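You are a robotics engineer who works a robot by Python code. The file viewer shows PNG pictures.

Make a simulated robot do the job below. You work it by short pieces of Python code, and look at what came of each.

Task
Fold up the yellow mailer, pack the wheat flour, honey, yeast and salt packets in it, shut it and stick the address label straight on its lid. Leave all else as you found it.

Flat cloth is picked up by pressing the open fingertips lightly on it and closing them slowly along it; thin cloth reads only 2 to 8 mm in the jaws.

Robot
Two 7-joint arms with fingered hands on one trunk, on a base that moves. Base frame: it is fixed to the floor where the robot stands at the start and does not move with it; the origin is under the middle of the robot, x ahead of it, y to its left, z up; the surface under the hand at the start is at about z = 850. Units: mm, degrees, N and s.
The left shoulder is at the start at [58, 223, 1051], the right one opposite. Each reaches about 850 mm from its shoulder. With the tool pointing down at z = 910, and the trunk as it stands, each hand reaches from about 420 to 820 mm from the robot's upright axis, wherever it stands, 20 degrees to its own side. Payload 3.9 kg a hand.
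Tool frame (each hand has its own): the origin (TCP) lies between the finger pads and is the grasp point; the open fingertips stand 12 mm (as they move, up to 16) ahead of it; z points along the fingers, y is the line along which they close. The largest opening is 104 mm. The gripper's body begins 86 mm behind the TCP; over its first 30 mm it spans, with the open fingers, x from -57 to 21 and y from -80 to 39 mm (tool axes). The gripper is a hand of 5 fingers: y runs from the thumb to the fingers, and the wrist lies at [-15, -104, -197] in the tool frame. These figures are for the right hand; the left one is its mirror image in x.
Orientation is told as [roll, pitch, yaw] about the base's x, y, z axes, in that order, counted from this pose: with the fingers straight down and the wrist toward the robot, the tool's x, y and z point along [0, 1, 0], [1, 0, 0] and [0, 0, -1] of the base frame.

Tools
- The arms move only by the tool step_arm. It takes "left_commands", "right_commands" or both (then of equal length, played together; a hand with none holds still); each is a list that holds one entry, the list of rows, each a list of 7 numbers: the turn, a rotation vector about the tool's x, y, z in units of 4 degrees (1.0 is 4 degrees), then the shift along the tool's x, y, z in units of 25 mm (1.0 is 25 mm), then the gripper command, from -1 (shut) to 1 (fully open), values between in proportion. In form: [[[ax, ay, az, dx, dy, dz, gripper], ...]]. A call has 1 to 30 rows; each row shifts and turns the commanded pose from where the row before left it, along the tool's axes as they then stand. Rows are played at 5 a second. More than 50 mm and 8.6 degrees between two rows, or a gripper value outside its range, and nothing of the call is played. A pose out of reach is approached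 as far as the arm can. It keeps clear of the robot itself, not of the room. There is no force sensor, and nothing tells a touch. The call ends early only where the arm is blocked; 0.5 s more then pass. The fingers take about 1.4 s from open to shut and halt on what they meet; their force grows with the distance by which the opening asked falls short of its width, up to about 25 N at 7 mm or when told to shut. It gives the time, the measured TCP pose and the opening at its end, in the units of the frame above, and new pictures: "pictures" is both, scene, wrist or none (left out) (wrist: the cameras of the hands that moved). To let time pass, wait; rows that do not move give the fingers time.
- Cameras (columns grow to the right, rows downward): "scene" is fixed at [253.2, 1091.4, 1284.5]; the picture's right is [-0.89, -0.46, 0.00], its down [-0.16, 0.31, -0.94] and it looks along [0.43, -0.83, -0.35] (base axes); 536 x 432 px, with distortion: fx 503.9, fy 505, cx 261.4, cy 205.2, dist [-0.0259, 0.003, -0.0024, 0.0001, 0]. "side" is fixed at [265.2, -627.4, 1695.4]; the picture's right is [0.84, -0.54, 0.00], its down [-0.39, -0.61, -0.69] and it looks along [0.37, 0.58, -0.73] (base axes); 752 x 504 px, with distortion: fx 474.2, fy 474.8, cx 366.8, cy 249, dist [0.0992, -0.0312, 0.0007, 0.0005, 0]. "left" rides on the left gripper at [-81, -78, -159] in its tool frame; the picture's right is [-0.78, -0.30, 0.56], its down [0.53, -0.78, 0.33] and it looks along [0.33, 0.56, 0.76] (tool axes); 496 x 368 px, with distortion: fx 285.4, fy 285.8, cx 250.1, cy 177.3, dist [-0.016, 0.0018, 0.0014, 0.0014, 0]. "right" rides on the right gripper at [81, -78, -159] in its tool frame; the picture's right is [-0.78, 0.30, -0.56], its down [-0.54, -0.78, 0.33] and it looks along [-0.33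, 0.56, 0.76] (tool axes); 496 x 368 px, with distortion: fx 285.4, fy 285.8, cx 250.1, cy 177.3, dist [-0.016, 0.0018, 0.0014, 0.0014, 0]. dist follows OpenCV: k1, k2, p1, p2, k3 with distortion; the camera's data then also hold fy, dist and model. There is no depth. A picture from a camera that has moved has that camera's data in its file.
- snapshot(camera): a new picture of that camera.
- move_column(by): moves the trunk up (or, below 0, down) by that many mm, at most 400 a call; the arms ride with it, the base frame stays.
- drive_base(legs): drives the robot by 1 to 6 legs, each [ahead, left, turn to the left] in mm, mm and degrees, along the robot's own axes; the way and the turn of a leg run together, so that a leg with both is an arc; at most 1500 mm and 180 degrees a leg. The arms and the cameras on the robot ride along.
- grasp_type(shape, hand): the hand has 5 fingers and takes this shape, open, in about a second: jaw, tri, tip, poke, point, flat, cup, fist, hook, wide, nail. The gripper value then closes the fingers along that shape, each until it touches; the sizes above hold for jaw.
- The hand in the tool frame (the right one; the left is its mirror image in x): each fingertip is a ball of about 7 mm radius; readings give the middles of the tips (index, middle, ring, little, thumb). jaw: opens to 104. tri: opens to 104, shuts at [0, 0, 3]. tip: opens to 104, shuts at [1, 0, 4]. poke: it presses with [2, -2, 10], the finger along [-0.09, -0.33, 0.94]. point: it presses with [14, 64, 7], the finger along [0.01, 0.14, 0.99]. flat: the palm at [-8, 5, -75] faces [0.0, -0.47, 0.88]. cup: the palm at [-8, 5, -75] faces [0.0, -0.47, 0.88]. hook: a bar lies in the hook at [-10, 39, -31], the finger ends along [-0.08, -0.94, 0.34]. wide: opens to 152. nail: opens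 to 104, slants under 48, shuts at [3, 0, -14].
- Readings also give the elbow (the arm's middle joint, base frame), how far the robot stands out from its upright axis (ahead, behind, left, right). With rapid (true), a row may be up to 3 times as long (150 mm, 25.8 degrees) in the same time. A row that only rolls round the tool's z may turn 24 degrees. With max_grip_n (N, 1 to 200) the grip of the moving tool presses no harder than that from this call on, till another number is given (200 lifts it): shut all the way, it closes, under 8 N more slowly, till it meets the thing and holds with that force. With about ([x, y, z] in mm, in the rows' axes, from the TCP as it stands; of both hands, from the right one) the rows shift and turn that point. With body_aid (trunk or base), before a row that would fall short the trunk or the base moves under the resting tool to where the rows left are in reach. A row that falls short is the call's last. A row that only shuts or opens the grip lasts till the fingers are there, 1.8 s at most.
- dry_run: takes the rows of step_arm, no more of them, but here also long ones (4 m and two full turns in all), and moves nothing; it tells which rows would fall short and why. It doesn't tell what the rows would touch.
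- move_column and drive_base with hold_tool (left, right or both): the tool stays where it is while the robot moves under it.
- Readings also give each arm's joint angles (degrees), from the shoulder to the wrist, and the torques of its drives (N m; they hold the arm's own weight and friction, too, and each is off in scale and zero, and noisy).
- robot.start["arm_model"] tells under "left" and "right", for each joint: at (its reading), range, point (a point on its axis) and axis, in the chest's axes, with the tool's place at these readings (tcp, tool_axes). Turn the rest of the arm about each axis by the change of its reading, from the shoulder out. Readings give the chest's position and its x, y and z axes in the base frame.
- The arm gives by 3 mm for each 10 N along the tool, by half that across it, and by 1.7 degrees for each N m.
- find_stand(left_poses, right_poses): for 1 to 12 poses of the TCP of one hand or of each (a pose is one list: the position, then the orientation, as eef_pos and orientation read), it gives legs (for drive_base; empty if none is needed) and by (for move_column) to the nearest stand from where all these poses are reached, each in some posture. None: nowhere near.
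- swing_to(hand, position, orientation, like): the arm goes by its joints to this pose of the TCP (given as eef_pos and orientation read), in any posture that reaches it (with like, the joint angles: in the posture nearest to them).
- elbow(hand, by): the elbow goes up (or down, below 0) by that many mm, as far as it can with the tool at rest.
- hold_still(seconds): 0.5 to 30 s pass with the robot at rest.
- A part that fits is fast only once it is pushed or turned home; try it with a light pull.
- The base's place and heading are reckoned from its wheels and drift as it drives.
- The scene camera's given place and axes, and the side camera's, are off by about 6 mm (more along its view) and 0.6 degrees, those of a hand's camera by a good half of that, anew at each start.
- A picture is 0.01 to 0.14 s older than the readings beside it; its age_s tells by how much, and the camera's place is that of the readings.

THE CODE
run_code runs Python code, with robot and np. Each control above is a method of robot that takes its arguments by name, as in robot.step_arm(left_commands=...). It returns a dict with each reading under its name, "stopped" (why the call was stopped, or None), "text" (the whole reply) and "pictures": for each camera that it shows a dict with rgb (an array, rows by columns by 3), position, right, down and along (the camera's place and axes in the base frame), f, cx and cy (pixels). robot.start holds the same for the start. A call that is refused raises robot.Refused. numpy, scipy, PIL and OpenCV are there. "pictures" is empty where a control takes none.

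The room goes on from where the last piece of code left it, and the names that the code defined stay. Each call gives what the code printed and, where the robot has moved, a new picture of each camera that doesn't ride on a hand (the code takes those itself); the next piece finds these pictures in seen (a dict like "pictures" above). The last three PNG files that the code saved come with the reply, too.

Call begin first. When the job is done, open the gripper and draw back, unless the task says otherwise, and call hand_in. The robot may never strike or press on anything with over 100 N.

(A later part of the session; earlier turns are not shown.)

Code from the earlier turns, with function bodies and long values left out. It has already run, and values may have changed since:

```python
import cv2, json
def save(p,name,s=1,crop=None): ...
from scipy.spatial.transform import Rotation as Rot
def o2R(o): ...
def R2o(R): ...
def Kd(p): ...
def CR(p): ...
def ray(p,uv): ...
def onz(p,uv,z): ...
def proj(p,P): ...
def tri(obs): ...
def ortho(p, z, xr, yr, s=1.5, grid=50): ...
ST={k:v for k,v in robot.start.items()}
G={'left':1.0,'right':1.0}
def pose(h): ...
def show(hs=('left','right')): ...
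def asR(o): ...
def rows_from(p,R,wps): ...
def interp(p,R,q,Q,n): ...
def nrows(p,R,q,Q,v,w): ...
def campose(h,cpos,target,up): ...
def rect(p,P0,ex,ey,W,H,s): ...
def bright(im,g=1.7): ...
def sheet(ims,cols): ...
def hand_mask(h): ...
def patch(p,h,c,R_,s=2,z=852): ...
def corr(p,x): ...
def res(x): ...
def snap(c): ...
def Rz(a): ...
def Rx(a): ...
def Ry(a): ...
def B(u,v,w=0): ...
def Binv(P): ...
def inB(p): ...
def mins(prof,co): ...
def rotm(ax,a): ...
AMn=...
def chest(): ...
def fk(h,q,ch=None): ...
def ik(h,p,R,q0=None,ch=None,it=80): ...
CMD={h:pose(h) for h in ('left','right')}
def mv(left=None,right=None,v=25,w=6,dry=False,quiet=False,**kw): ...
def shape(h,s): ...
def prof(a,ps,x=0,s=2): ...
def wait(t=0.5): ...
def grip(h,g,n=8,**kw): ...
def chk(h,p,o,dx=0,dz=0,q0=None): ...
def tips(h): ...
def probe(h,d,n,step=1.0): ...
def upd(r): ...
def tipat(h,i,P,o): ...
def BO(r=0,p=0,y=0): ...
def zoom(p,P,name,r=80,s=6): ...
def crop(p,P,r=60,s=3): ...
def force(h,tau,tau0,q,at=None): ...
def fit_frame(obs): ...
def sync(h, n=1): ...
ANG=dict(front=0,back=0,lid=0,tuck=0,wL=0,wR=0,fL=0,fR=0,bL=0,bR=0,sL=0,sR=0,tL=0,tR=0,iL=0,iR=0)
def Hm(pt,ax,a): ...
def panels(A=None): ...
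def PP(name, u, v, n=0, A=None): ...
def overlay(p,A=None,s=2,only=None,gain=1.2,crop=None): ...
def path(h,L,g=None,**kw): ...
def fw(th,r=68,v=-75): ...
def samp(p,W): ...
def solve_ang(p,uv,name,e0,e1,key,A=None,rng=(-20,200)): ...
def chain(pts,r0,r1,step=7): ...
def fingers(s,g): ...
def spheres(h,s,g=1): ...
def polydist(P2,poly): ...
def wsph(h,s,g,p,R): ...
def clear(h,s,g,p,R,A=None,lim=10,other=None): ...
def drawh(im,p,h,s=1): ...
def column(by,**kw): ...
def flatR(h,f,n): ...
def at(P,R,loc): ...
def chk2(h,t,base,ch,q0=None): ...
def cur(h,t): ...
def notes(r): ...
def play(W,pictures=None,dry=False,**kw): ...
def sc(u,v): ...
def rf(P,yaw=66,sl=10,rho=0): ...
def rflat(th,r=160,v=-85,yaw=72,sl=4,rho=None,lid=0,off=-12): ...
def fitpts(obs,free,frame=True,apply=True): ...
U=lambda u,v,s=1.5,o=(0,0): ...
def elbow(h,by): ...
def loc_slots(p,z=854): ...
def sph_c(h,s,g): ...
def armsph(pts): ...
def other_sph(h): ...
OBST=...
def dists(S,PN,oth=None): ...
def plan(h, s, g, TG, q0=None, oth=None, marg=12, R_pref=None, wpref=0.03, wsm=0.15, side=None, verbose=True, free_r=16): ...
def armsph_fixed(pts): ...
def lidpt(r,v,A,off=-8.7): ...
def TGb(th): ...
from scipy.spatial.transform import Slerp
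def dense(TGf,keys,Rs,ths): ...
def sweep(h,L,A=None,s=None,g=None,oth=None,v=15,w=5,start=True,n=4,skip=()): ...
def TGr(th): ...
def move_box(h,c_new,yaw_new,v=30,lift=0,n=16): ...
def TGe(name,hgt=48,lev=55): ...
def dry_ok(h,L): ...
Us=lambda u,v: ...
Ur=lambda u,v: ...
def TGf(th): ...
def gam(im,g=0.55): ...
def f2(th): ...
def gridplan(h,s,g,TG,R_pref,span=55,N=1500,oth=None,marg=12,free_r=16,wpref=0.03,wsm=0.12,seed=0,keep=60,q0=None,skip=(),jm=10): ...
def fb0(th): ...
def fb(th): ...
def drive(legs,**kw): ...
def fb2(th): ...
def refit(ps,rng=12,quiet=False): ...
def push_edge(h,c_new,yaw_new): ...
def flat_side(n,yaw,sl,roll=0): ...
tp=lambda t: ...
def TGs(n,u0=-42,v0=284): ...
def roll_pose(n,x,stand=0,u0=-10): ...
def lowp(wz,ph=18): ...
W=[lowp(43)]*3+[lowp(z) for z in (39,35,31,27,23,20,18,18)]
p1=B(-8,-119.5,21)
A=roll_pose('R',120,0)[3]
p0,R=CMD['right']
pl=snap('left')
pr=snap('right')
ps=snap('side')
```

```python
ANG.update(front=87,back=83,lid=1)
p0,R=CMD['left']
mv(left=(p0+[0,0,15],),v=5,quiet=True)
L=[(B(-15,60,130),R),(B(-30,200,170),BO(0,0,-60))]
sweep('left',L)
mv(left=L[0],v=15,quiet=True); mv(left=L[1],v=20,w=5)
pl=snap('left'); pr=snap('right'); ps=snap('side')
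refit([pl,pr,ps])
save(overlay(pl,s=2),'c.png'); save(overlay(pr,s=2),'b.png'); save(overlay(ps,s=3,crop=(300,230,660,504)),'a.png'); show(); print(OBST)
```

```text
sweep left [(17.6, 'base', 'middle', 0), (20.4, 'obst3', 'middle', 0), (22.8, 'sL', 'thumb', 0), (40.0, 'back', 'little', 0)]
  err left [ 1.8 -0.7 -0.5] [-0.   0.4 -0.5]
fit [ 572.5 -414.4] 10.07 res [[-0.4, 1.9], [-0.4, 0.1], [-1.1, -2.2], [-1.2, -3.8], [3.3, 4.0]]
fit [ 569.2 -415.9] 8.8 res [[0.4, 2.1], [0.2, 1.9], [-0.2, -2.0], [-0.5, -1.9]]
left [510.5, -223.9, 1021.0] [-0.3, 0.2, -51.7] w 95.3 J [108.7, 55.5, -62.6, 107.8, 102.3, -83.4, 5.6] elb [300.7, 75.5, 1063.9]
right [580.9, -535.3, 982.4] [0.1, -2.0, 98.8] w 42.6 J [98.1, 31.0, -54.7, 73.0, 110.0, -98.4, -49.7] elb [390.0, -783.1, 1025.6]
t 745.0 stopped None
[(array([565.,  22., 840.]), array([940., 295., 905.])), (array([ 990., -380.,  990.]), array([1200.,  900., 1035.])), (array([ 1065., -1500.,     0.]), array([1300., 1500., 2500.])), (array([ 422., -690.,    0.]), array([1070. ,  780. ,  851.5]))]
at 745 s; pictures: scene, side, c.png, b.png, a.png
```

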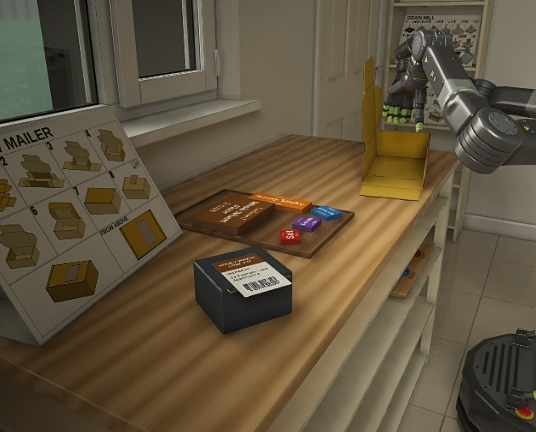

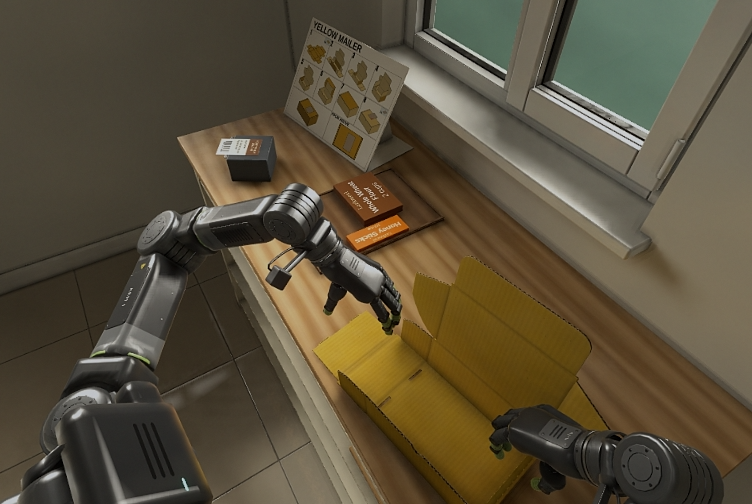

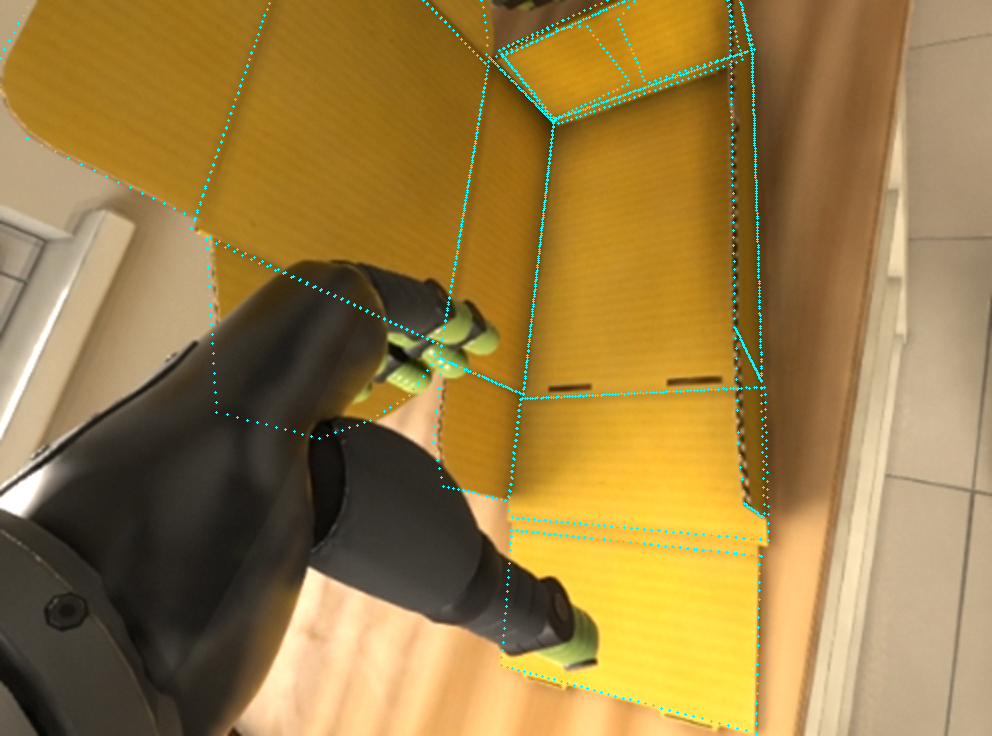

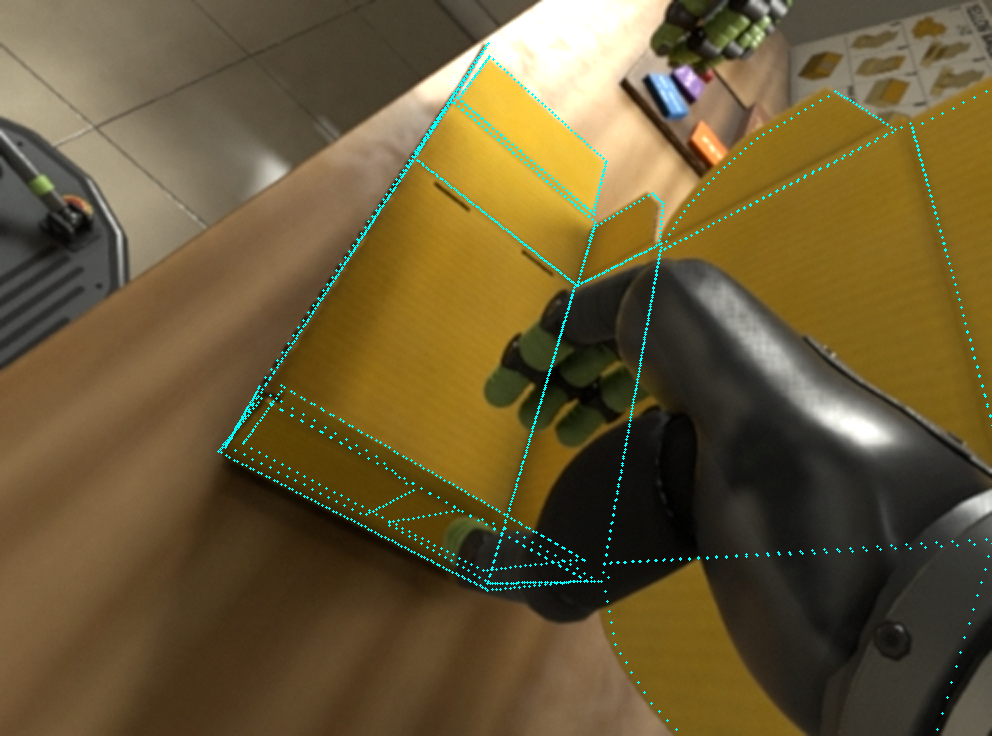

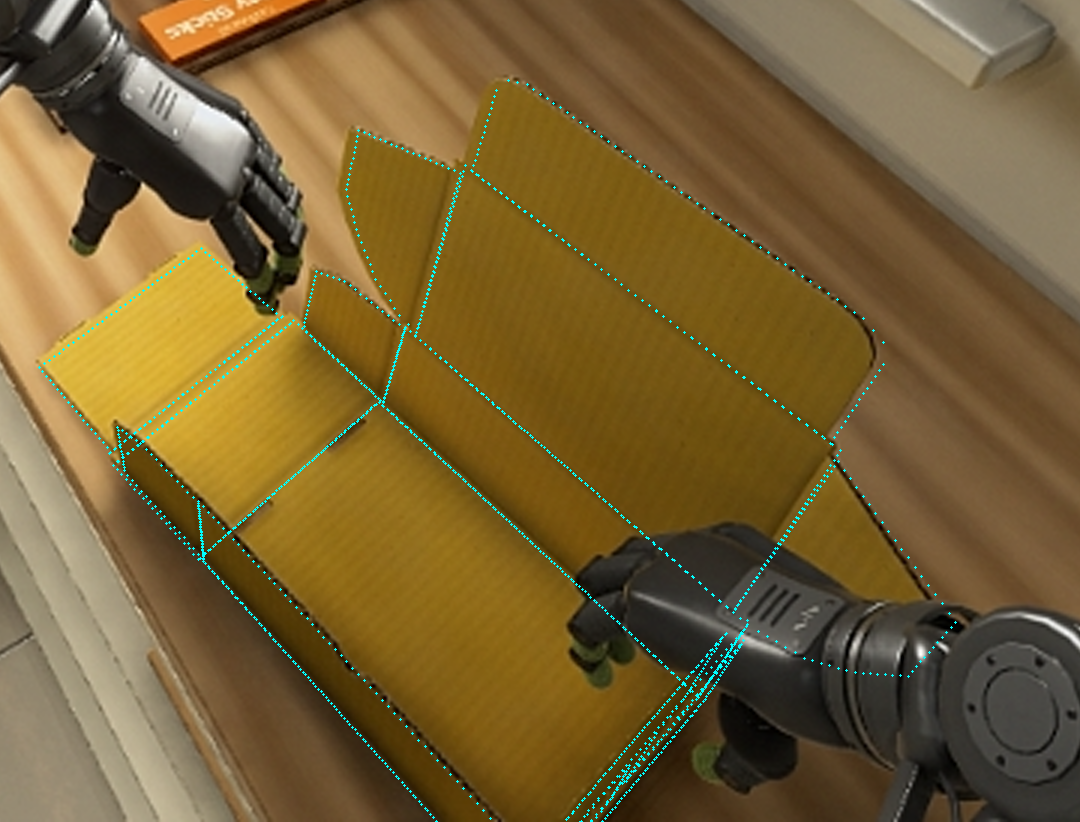

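```python
hold=(B(-8,-38,2.5),BO(0,0,88))
print(cur('right',hold), clear('right','jaw',0.85,B(-8,-38,13),hold[1],None,20))
oth=wsph('right','jaw',0.85,*hold)[0]
def earpose(name,th,hgt,lev,o):
    t=TGe(name,hgt,lev)(th); R=BO(*o); return t['P']-R@np.array(t['loc'],float),R
def eo(keys,os_,th):
    sl=Slerp(np.array(keys,float),Rot.from_matrix(np.array([BO(*o) for o in os_]))); return sl(np.clip(th,keys[0],keys[-1])).as_matrix()
for nm,keys,os_ in (('fL',[0,60,118],[(53,-30,-83),(20,-42,-62),(-8,-42,-58)]),('bL',[0,118],[(-57,-15,-17),(-53,-6,-7)])):
    for th in (-10,0,30,60,90,118):
        t=TGe(nm,np.interp(th,[0,60,118],[20,22,30]),60)(th); R=eo(keys,os_,th); p=t['P']-R@np.array(t['loc'],float)
        print(nm,th,cur('left',(p,R)),clear('left','poke',1,p,R,{nm:max(th,0)},14,other=('right','jaw',0.85,*hold)))
```

```text
r [ 567. -455.  854.] e0/0 m36 q[ 90.  28. -68.  83. 104. -79. -45.] elb[ 393. -771.  977.] wr[ 594. -557. 1051.] [(-1.0, 'base', 'middle'), (-0.1, 'base', 'index'), (0.9, 'base', 'thumb'), (1.8, 'table', 'middle'), (2.7, 'table', 'index'), (3.0, 'base', 'ring'), (3.7, 'table', 'thumb'), (5.8, 'table', 'ring'), (12.4, 'iR', 'thumb'), (17.2, 'fR', 'thumb')]
fL -10 l [ 443. -254.  875.] e91/10 m0 q[ 45.  84. -65. 144. -29. -37.  50.] elb[143. 139. 989.] wr[ 293. -112.  913.] [(10.3, 'fL', 'index'), (13.1, 'table', 'index'), (13.3, 'table', 'thumb')]
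fL 0 l [ 452. -250.  875.] e74/9 m0 q[ 46.  83. -64. 144. -27. -36.  49.] elb[146. 138. 987.] wr[ 298. -115.  918.] [(0.0, 'fL', 'index'), (11.5, 'table', 'thumb'), (12.3, 'fL', 'ring'), (12.5, 'sL', 'index'), (13.6, 'table', 'index')]
fL 30 l [ 484. -249.  878.] e11/1 m0 q[ 49.  80. -58. 144. -12. -29.  55.] elb[160. 135. 976.] wr[ 313. -125.  944.] [(0.0, 'fL', 'index'), (5.2, 'fL', 'middle'), (8.8, 'fL', 'ring'), (13.4, 'sL', 'index')]
fL 60 l [ 512. -263.  880.] e0/0 m5 q[ 51.  73. -54. 139.   5. -26.  54.] elb[183. 125. 953.] wr[ 347. -131.  952.] [(0.0, 'fL', 'index'), (2.5, 'fL', 'middle')]
fL 90 l [ 529. -289.  884.] e0/0 m14 q[ 59.  69. -56. 130.  40. -18.  31.] elb[212. 114. 946.] wr[ 394. -128.  961.] [(0.0, 'fL', 'index'), (6.4, 'fL', 'middle')]
fL 118 l [ 531. -318.  888.] e0/0 m21 q[ 65.  64. -61. 123.  78. -15.   3.] elb[239. 102. 943.] wr[ 428. -134.  962.] [(-0.0, 'fL', 'index'), (13.2, 'fL', 'thumb')]
bL -10 l [ 642. -221.  870.] e0/0 m54 q[ 46.  41. -18.  90.  96. -52.  12.] elb[262.  26. 834.] wr[542. -32. 935.] [(0.1, 'bL', 'thumb'), (4.3, 'table', 'little'), (10.3, 'bL', 'index'), (11.5, 'table', 'ring'), (11.6, 'table', 'index')]
bL 0 l [ 631. -221.  872.] e0/0 m51 q[ 44.  43. -17.  93.  96. -51.  13.] elb[254.  34. 835.] wr[532. -31. 936.] [(-0.0, 'bL', 'index'), (5.6, 'bL', 'thumb'), (5.6, 'table', 'little'), (12.4, 'sL', 'index'), (12.7, 'table', 'ring'), (12.9, 'table', 'index')]
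bL 30 l [ 601. -229.  876.] e0/0 m41 q[ 45.  55. -29. 103.  98. -39.  24.] elb[228.  79. 879.] wr[496. -45. 949.] [(-0.0, 'bL', 'index'), (8.0, 'bL', 'thumb'), (8.9, 'iL', 'little'), (11.2, 'table', 'little')]
bL 60 l [ 579. -251.  881.] e0/0 m32 q[ 61.  66. -54. 112.  90. -25.  43.] elb[226. 107. 942.] wr[468. -74. 961.] [(0.0, 'bL', 'index'), (13.1, 'iL', 'little')]
bL 90 l [ 572. -282.  886.] e0/0 m27 q[ 67.  64. -59. 117.  69. -28.  68.] elb[242. 102. 948.] wr[ 456. -112.  974.] [(0.0, 'bL', 'index')]
bL 118 l [ 580. -310.  890.] e0/0 m26 q[ 67.  58. -57. 118.  59. -37.  79.] elb[268.  82. 932.] wr[ 459. -147.  985.] [(0.0, 'bL', 'index'), (13.4, 'bL', 'middle')]
at 745 s; pictures: none, as the robot has not moved
```

```python
def stance_eval(base,items,dz=0):
    ch=chest(); bx,by,bh=ST['robot x, y, heading']; Rb=Rz(base[2]-bh)
    c=(Rb@(ch[0]-[bx,by,0])+[base[0],base[1],dz],Rb@ch[1]); out=[]
    qs={}
    for nm,h,t in items:
        best=None
        for q0 in ([qs[h]] if h in qs else [])+[[90,40,-60,80,90,-65,0]]:
            q,e,ea,m,pts=ik(h,t[0],t[1],q0=q0,ch=c,it=60)
            sc=m-e*3
            if best is None or sc>best[0]: best=(sc,q,pts)
            if sc>18: break
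        qs[h]=best[1]; out.append((nm,round(best[0]),best[2][3].round()))
    return out
EK={'fL':([0,60,118],[(53,-30,-83),(20,-42,-62),(-8,-42,-58)]),'bL':([0,118],[(-57,-15,-17),(-53,-6,-7)])}
def earp(nm,th,hgt=None,lev=60):
    t=TGe(nm,np.interp(th,[0,60,118],[20,22,30]) if hgt is None else hgt,lev)(th); R=eo(*EK[nm],th); return t['P']-R@np.array(t['loc'],float),R
fl=TGs('L')
items=[('hold','right',hold)]+[('f%d'%t,'left',earp('fL',t)) for t in (-10,30,118)]+[('b%d'%t,'left',earp('bL',t)) for t in (-10,118)]+[('s%d'%x,'left',tp(fl(x))) for x in (20,90,200)]+[('r%d'%x,'left',roll_pose('L',x)[:2]) for x in (0,120)]
for b in [(34,-500,0),(0,-500,0),(34,-560,0),(0,-560,0),(20,-520,10),(40,-560,17),(0,-560,10),(-30,-500,8),(-30,-450,0)]:
    o=stance_eval(b,items); print(b,[(a,m) for a,m,e in o])
```

```text
(34, -500, 0) [('hold', 38), ('f-10', -52), ('f30', 7), ('f118', 27), ('b-10', 31), ('b118', 31), ('s20', -5), ('s90', 36), ('s200', 15), ('r0', 31), ('r120', 33)]
(0, -500, 0) [('hold', 34), ('f-10', 3), ('f30', 12), ('f118', 34), ('b-10', 31), ('b118', 39), ('s20', 27), ('s90', 30), ('s200', 15), ('r0', 29), ('r120', 32)]
(34, -560, 0) [('hold', 29), ('f-10', 6), ('f30', 14), ('f118', 33), ('b-10', 42), ('b118', 37), ('s20', 20), ('s90', 26), ('s200', 13), ('r0', 24), ('r120', 30)]
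(0, -560, 0) [('hold', 25), ('f-10', 10), ('f30', 19), ('f118', 40), ('b-10', 30), ('b118', 44), ('s20', 19), ('s90', 25), ('s200', 14), ('r0', 22), ('r120', 29)]
(20, -520, 10) [('hold', 40), ('f-10', 7), ('f30', 17), ('f118', 39), ('b-10', 44), ('b118', 44), ('s20', 25), ('s90', 28), ('s200', 16), ('r0', 27), ('r120', 31)]
(40, -560, 17) [('hold', 43), ('f-10', 13), ('f30', 23), ('f118', 45), ('b-10', 31), ('b118', 50), ('s20', 20), ('s90', 25), ('s200', 16), ('r0', 22), ('r120', 29)]
(0, -560, 10) [('hold', 40), ('f-10', 15), ('f30', 25), ('f118', 47), ('b-10', 30), ('b118', 53), ('s20', 20), ('s90', 24), ('s200', 15), ('r0', 21), ('r120', 28)]
(-30, -500, 8) [('hold', 36), ('f-10', 12), ('f30', 22), ('f118', 46), ('b-10', 30), ('b118', 53), ('s20', 27), ('s90', 28), ('s200', 15), ('r0', 26), ('r120', 30)]
(-30, -450, 0) [('hold', 33), ('f-10', 4), ('f30', 13), ('f118', 37), ('b-10', 33), ('b118', 43), ('s20', 32), ('s90', 33), ('s200', 15), ('r0', 33), ('r120', 33)]
at 745 s; pictures: none, as the robot has not moved
```

```python
mv(right=(CMD['right'][0]+[0,0,20],None,0.85),quiet=True)
drive([[-34,-133,0],[0,0,10]])
mv(left=(B(-30,200,170),BO(0,0,-60)),right=(B(-12,-38,120),BO(0,0,88),0.85),v=15,w=5)
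pl=snap('left'); pr=snap('right'); refit([pl,pr])
save(overlay(pl,s=2),'c.png'); save(overlay(pr,s=2),'b.png'); show()
```

```text
left cmd err [-2.5  2.2  0. ]
right cmd err [-0.3  7.3  0.2]
base [1.5, -540.8, 9.4]
  err left [-1.9  3.   0.7] [-0.2  0.4  0.4]
  err right [-0.4  7.3  1.2] [-0.2  0.1  0.3]
fit [ 570.2 -416.5] 8.85 res [[0.5, 0.9], [-0.3, -0.0], [-0.2, -0.9]]
fit [ 570.8 -416.3] 9.21 res [[0.5, 0.9], [-0.3, -0.1], [-0.2, -0.9]]
left [507.0, -219.8, 1022.2] [-0.4, 0.1, -50.8] w 95.3 J [106.4, 49.1, -61.6, 83.7, 104.7, -88.3, -20.8] elb [209.8, -37.8, 1059.0]
right [562.7, -448.0, 972.7] [0.1, 0.2, 97.1] w 93.7 J [100.7, 17.2, -60.3, 69.1, 100.1, -87.0, -33.7] elb [428.6, -770.7, 1037.1]
t 752.0 stopped None
at 752 s; pictures: scene, side, c.png, b.png
```

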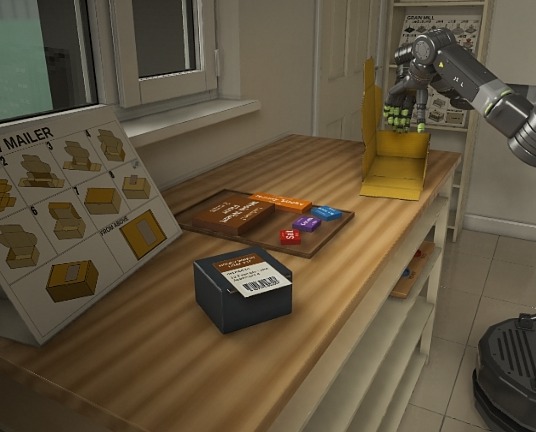

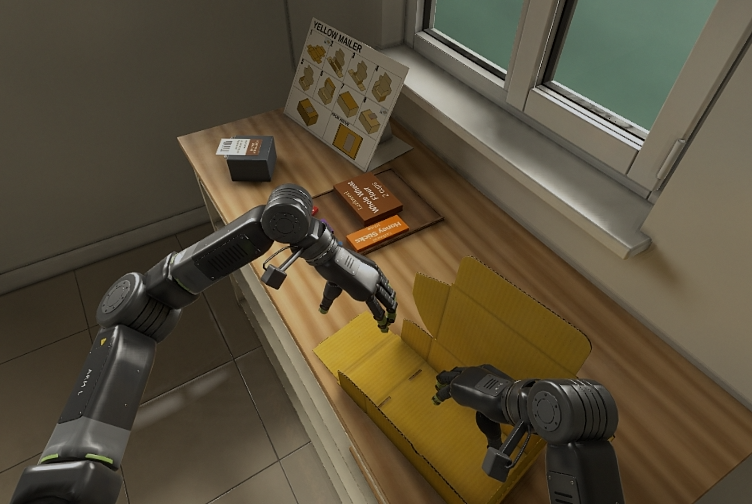

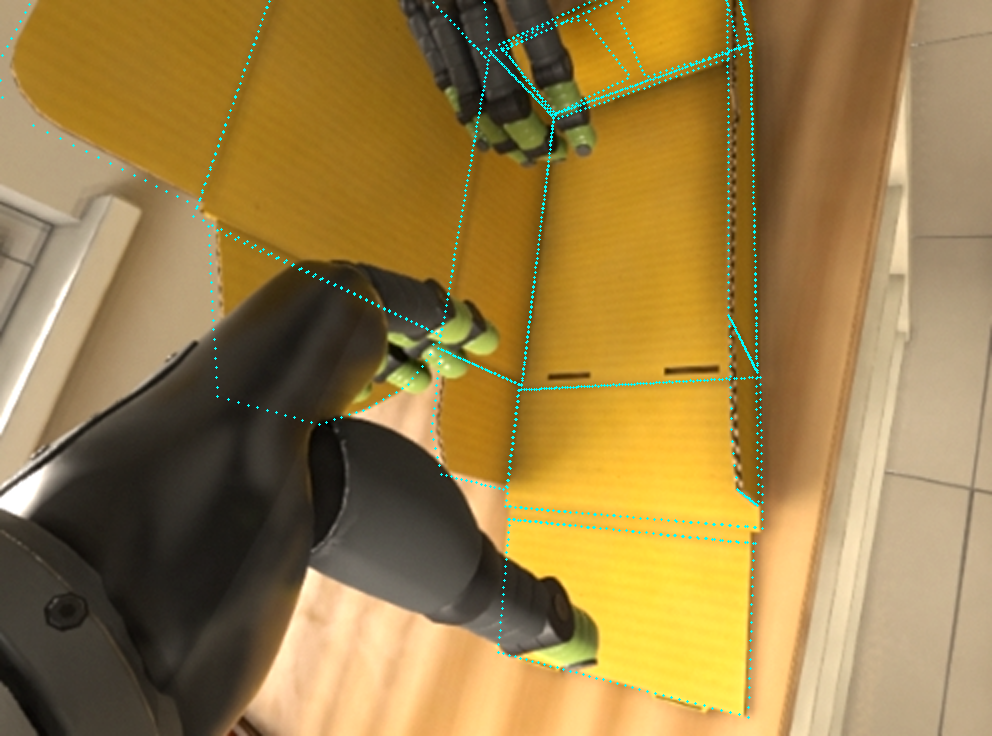

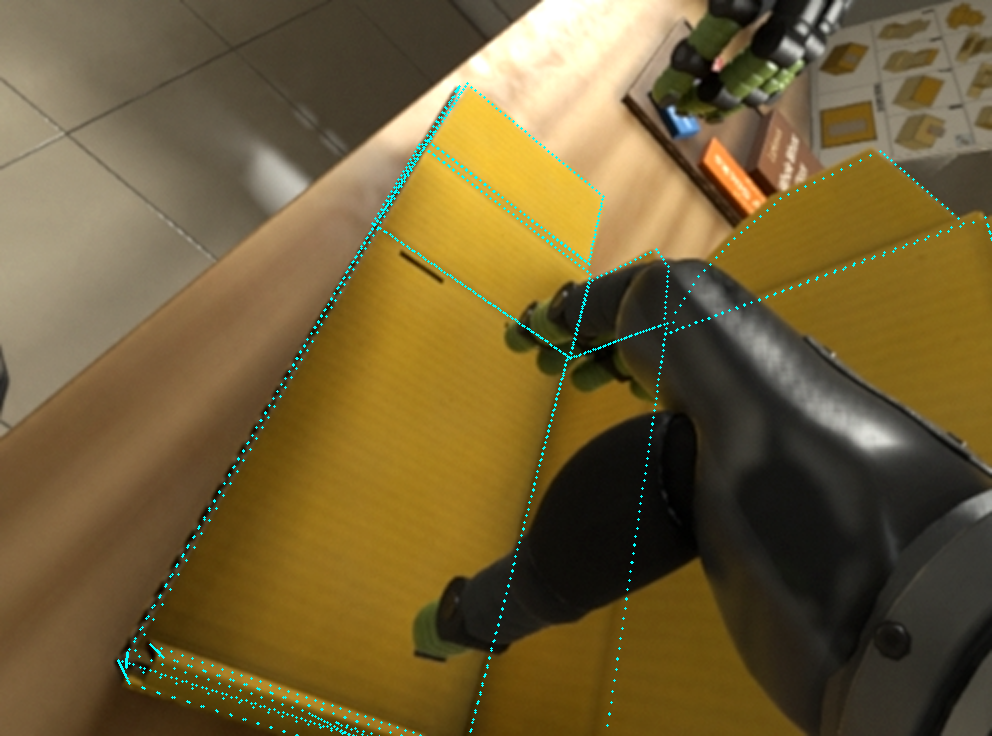

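```python
for h in CMD: CMD[h]=pose(h)
hold=(B(-8,-36,2.5),BO(0,0,88))
mv(right=(B(-8,-36,25),hold[1]),v=15); mv(right=hold,v=4)
shape('left','poke')
p,R=earp('fL',-14)
L=[(p+[-15,15,110],R),(p+[-6,0,40],R),(p,R)]
sweep('left',L)
for t in L: print(cur('left',t))
```

```text
  err right [-0.2 -2.  -0.5] [-0.2  0.1 -0.1]
  err right [ 0.6 -1.   8.4] [ 1.3 -0.2 -0.1]
sweep left [(12.9, 'obst3', 'index', 2), (14.3, 'fL', 'index', 2), (20.6, 'sL', 'index', 2), (34.4, 'tL', 'index', 2)]
l [ 424. -243.  985.] e0/0 m14 q[ 69.  73. -50. 130.  86. -19. -42.] elb[-16.  17. 981.] wr[ 238. -134. 1046.]
l [ 433. -258.  915.] e0/0 m15 q[ 63.  70. -58. 129.  66. -11. -32.] elb[ -8.  13. 957.] wr[ 247. -149.  976.]
l [ 439. -258.  875.] e0/0 m18 q[ 58.  68. -60. 126.  62.  -7. -34.] elb[ -5.   8. 941.] wr[ 253. -149.  936.]
at 757 s; pictures: scene, side
```

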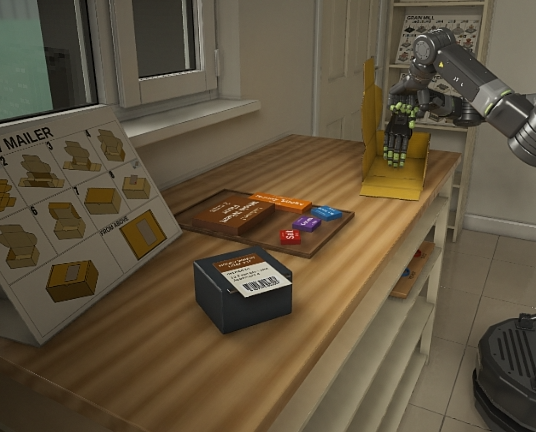

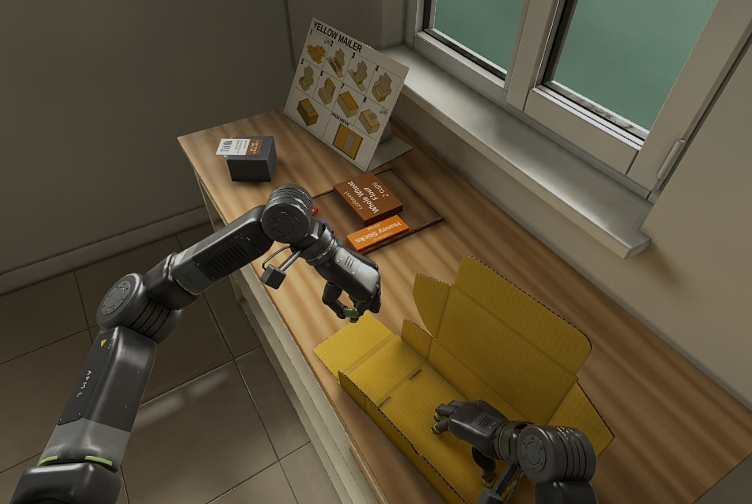

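```python
mv(left=(L[0][0]+[10,0,30],L[0][1]),v=20,w=6,quiet=True); mv(left=L[1],v=15,quiet=True); mv(left=L[2],v=8)
show()
path('left',[earp('fL',t) for t in range(-10,51,5)]); wait()
print((pose('left')[0]-CMD['left'][0]).round(1))
A={'fL':50}
pr=snap('right'); pl=snap('left'); ps=snap('side')
save(overlay(pl,A,s=2),'c.png'); save(overlay(pr,A,s=3,crop=(120,0,400,250)),'b.png'); save(overlay(ps,A,s=3,crop=(240,230,600,504)),'a.png')
```

```text
err left [ 1.2  2.8 -0.7] [ 0.3 -0.1 -0.3]
left [440.5, -254.8, 873.8] [53.2, -29.7, -74.2] w 0.0 J [30.2, 83.9, -37.0, 132.5, -56.5, -3.9, 85.9] elb [4.2, 17.6, 990.2]
right [569.9, -453.5, 862.6] [-0.5, -1.3, 96.8] w 90.4 J [89.3, 20.9, -63.3, 74.2, 95.7, -77.3, -38.5] elb [423.4, -796.1, 973.6]
t 765.6 stopped None
[0.  3.8 0.1]
at 769 s; pictures: scene, side, c.png, b.png, a.png
```

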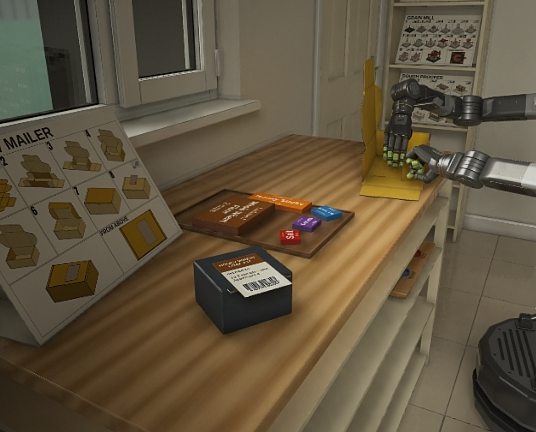

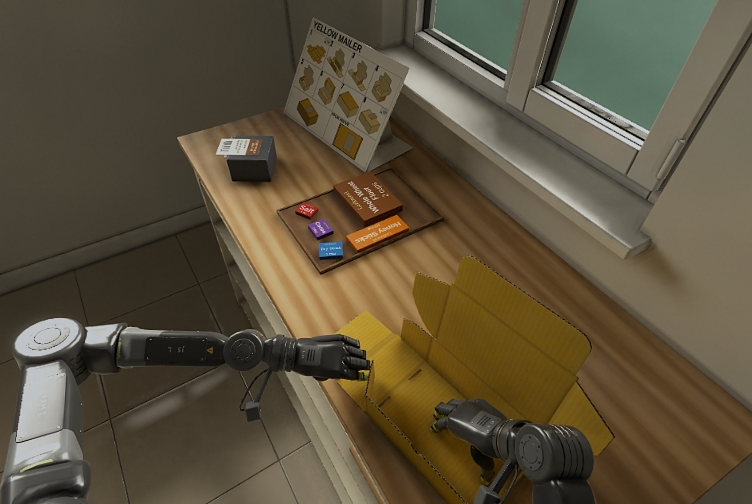

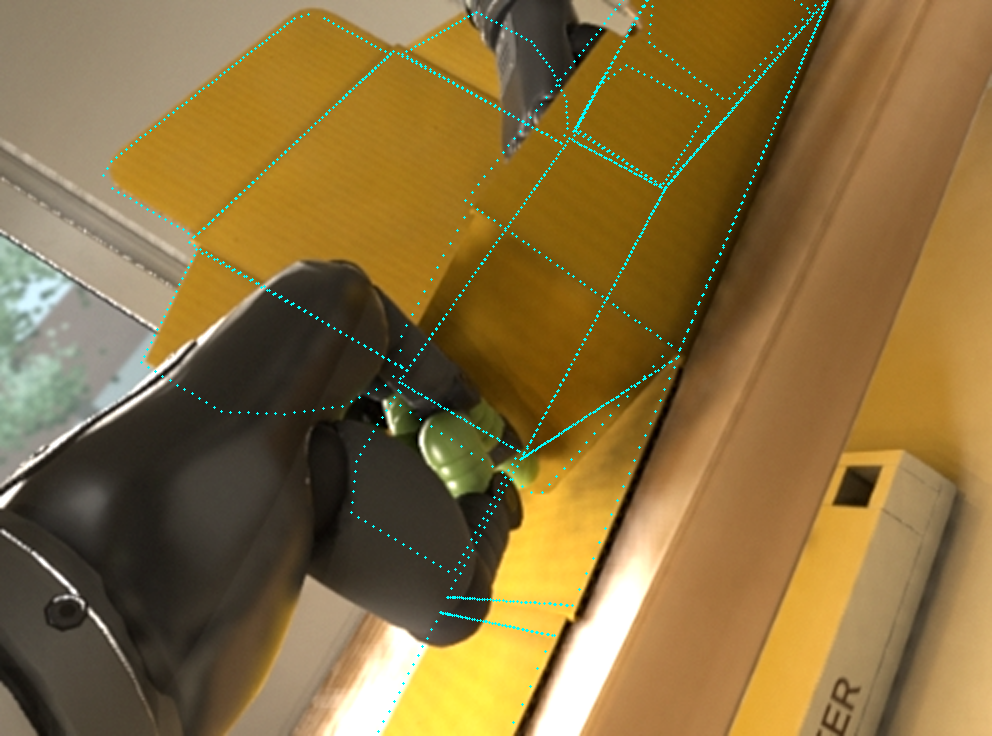

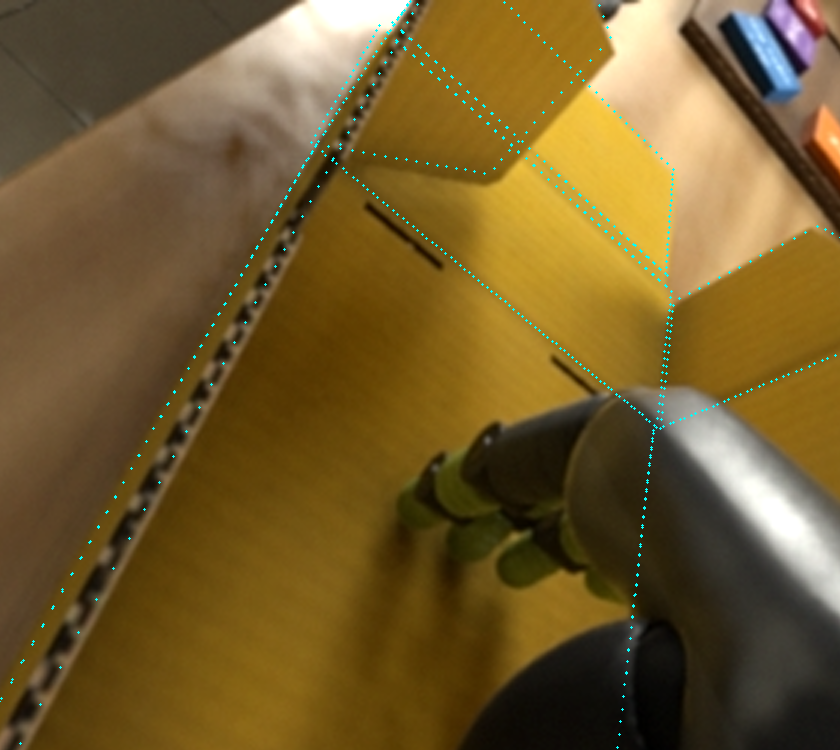

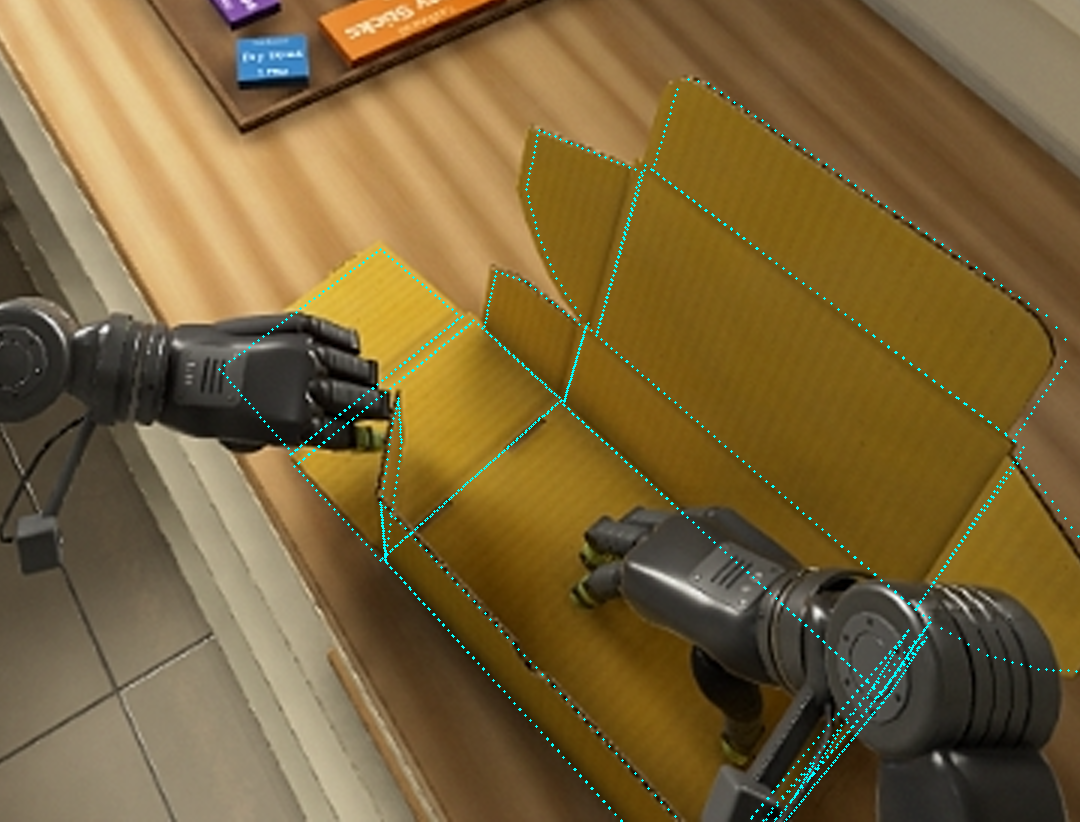

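```python
path('left',[earp('fL',t) for t in range(54,91,4)]); wait()
print((pose('left')[0]-CMD['left'][0]).round(1)); show()
A={'fL':90}
pr=snap('right'); ps=snap('side')
save(overlay(pr,A,s=3,crop=(120,0,400,250)),'b.png'); save(overlay(ps,A,s=3,crop=(240,230,600,504)),'a.png')
```

```text
[0.5 1.2 0.7]
left [530.5, -288.6, 885.1] [5.6, -41.9, -51.2] w 0.0 J [81.9, 66.0, -78.1, 105.9, -34.4, 18.2, 108.9] elb [123.3, 5.0, 986.0]
right [569.6, -451.3, 862.5] [-0.6, -1.2, 97.0] w 90.7 J [89.0, 20.8, -63.3, 74.1, 95.7, -77.1, -38.6] elb [423.0, -793.8, 973.1]
t 773.9 stopped None
at 774 s; pictures: scene, side, b.png, a.png
```

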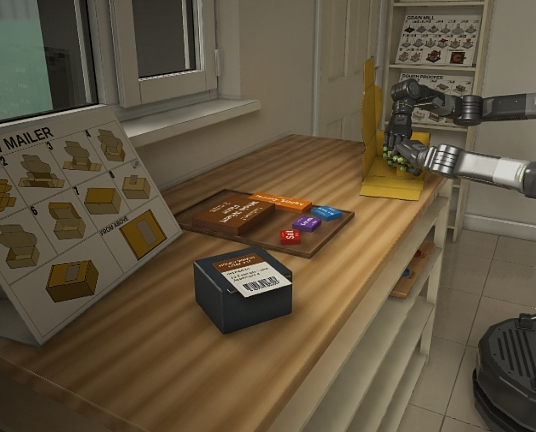

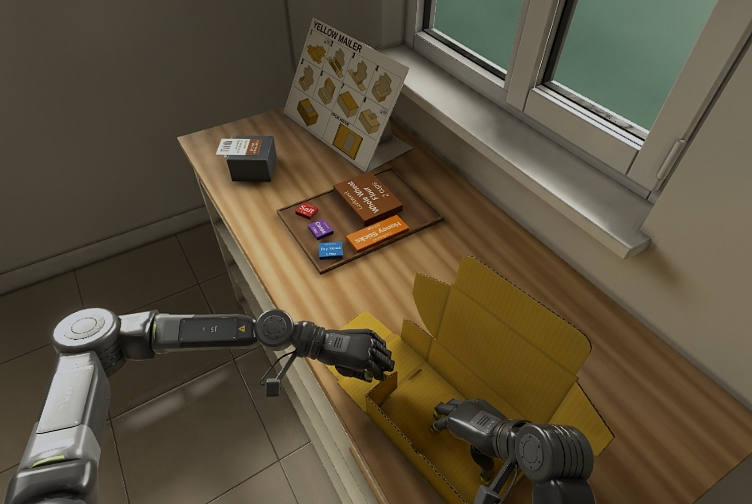

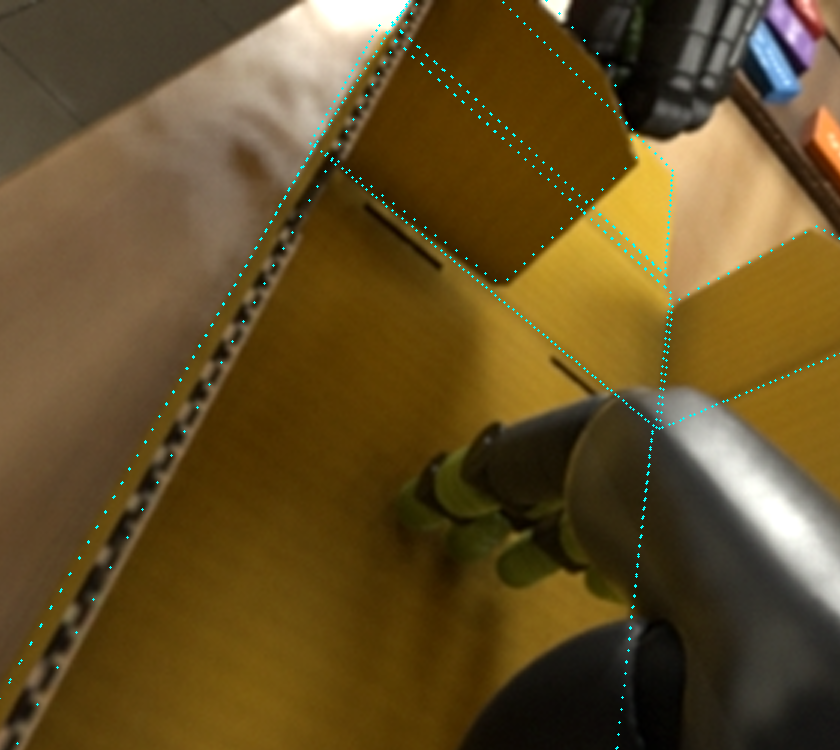

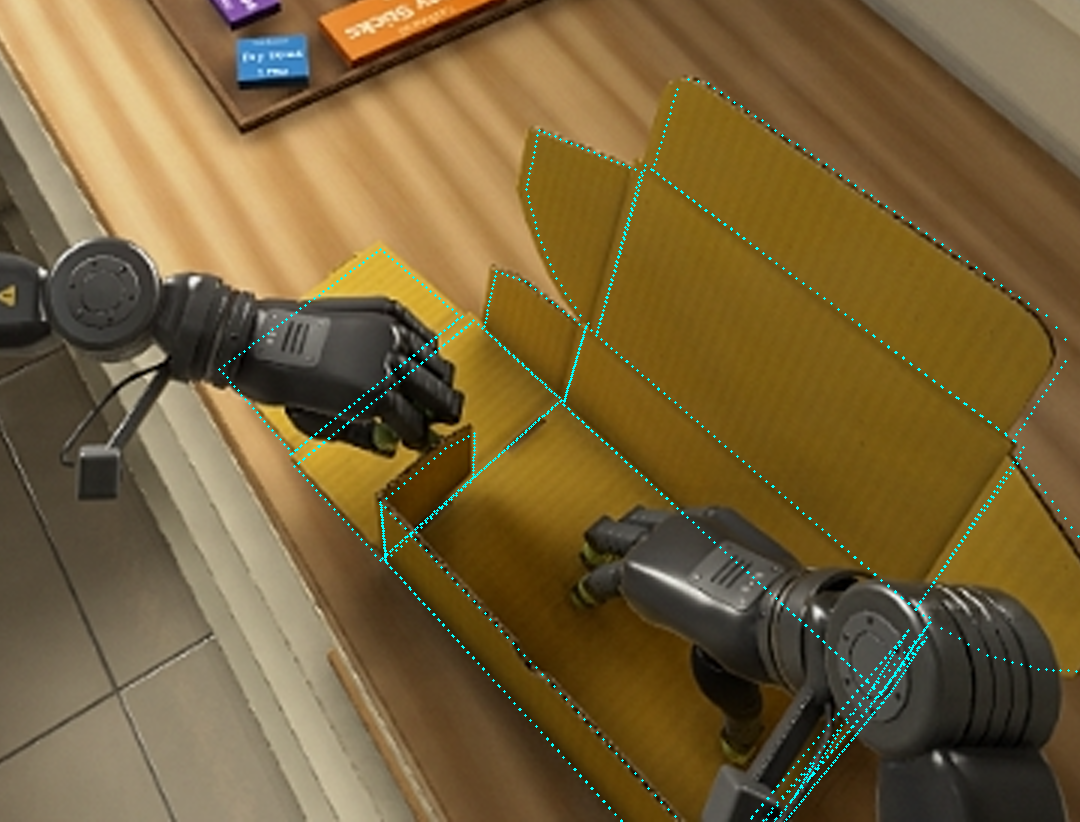

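```python
print(AMn['left']['rng'].tolist())
path('left',[earp('fL',t) for t in range(94,123,4)]); wait(1)
print((pose('left')[0]-CMD['left'][0]).round(1)); show()
pr=snap('right'); save(overlay(pr,{'fL':122},s=3,crop=(120,0,400,250)),'a.png')
path('left',[earp('fL',t) for t in range(116,69,-6)]); wait()
pr=snap('right'); save(overlay(pr,{'fL':90},s=3,crop=(120,0,400,250)),'b.png')
```

```text
[[-66.0, 170.0], [-23.0, 147.0], [-147.0, 147.0], [2.0, 144.0], [-164.0, 164.0], [-115.0, 115.0], [-172.0, 172.0]]
[0.  3.  0.9]
left [531.3, -320.0, 888.6] [-7.9, -41.7, -49.2] w 0.0 J [83.0, 60.1, -77.7, 99.6, -29.4, 27.8, 112.8] elb [153.1, -9.6, 978.8]
right [570.4, -451.1, 863.6] [-0.5, -1.1, 97.0] w 89.6 J [89.1, 20.8, -63.4, 74.1, 95.7, -77.3, -38.7] elb [422.7, -792.1, 976.1]
t 776.9 stopped None
at 780 s; pictures: scene, side, a.png, b.png
```

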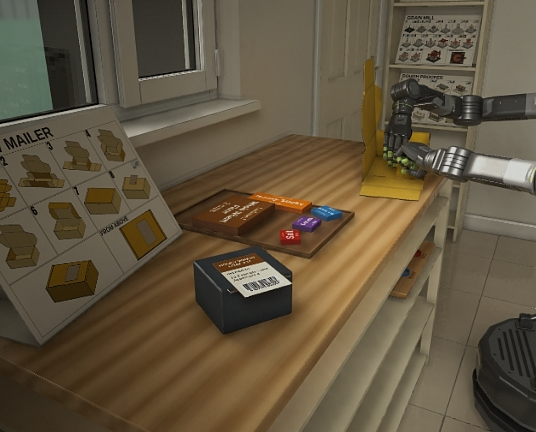

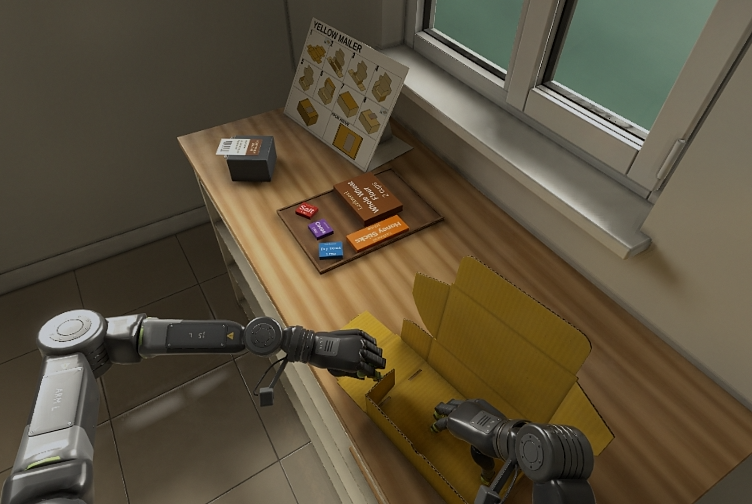

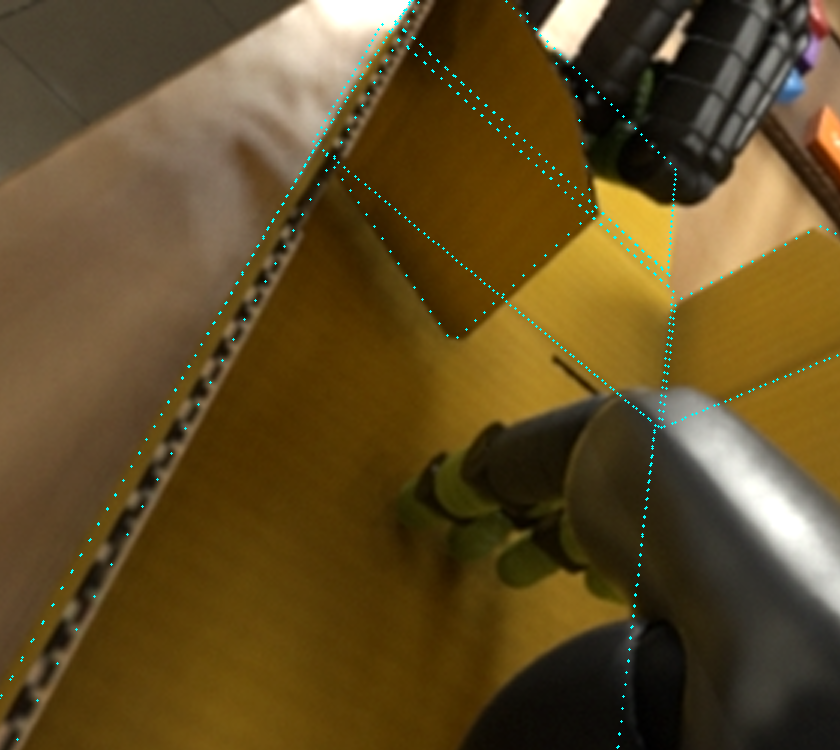

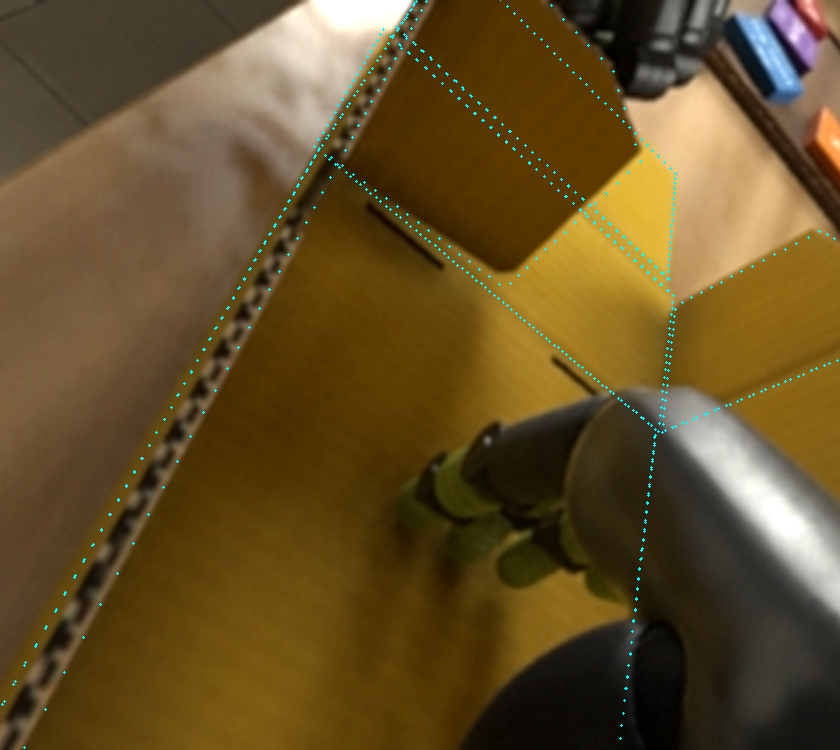

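```python
ANG.update(fL=85,front=88)
p0,R=CMD['left']
L=[(p0+B(0,25,10)-B(0,0,0),R),(B(-60,250,170),R)]
sweep('left',L); mv(left=L[0],v=12,quiet=True); mv(left=L[1],v=20); show()
p,R=earp('bL',-14)
for t in [(p+B(0,50,110)-B(0,0,0),R),(p+B(0,50,15)-B(0,0,0),R),(p,R),earp('bL',30),earp('bL',118)]: print(cur('left',t)); print('   ',chk2('left',t,ST['robot x, y, heading'],chest(),[60,45,-30,70,100,-60,10]))
```

```text
sweep left [(23.1, 'sL', 'index', 0), (23.8, 'fL', 'index', 0), (25.9, 'obst3', 'index', 0), (28.7, 'tL', 'thumb', 0)]
  err left [-0.4  1.1 -0.8] [ 0.3  0.1 -0.6]
left [471.1, -178.0, 1020.7] [13.4, -41.8, -52.5] w 0.0 J [93.6, 83.4, -69.2, 107.4, -36.4, 35.5, 120.0] elb [29.0, 20.3, 1027.4]
right [570.3, -450.8, 863.8] [-0.5, -1.4, 97.1] w 90.3 J [89.0, 20.8, -63.3, 73.9, 95.8, -77.2, -39.0] elb [422.9, -790.7, 970.4]
t 784.9 stopped None
l [ 638. -173.  980.] e6/0 m12 q[102.  18. -83.  14. -23.  76. 153.] elb[ 261. -124. 1035.] wr[ 531.   13. 1044.]
    l [ 638. -173.  980.] e6/0 m1 q[101.  12. -13.   3.  87. -83. -28.] elb[ 272. -143. 1050.] wr[ 532.   12. 1044.]
l [ 638. -173.  885.] e11/1 m14 q[ 92.  19. -79.  16. -25.  72. 146.] elb[ 255. -122.  985.] wr[526.  10. 951.]
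    l [ 638. -173.  885.] e11/0 m0 q[ 93.  11. -14.   2.  91. -80. -37.] elb[ 272. -144. 1003.] wr[528.   9. 951.]
l [ 646. -222.  870.] e0/0 m17 q[ 92.  16. -87.  19. -17.  67. 145.] elb[ 264. -136.  979.] wr[545. -33. 934.]
    l [ 646. -222.  870.] e0/0 m16 q[ 84.   9. -13.  18.  89. -76. -28.] elb[ 270. -159.  951.] wr[545. -33. 934.]
l [ 601. -229.  876.] e0/0 m28 q[ 101.   34. -109.   56.    2.   46.  144.] elb[ 202.  -57. 1026.] wr[495. -46. 949.]
    l [ 601. -229.  876.] e0/0 m43 q[ 68.  20. -23.  56.  95. -70.  -5.] elb[ 209. -119.  877.] wr[495. -46. 949.]
l [ 580. -310.  890.] e0/0 m16 q[ 121.   31. -131.   83.   25.   19.  139.] elb[ 197.  -68. 1115.] wr[ 459. -148.  985.]
    l [ 580. -310.  890.] e0/0 m50 q[ 67.  27. -40.  83.  84. -55.  30.] elb[182. -91. 876.] wr[ 459. -148.  985.]
at 785 s; pictures: scene, side
```

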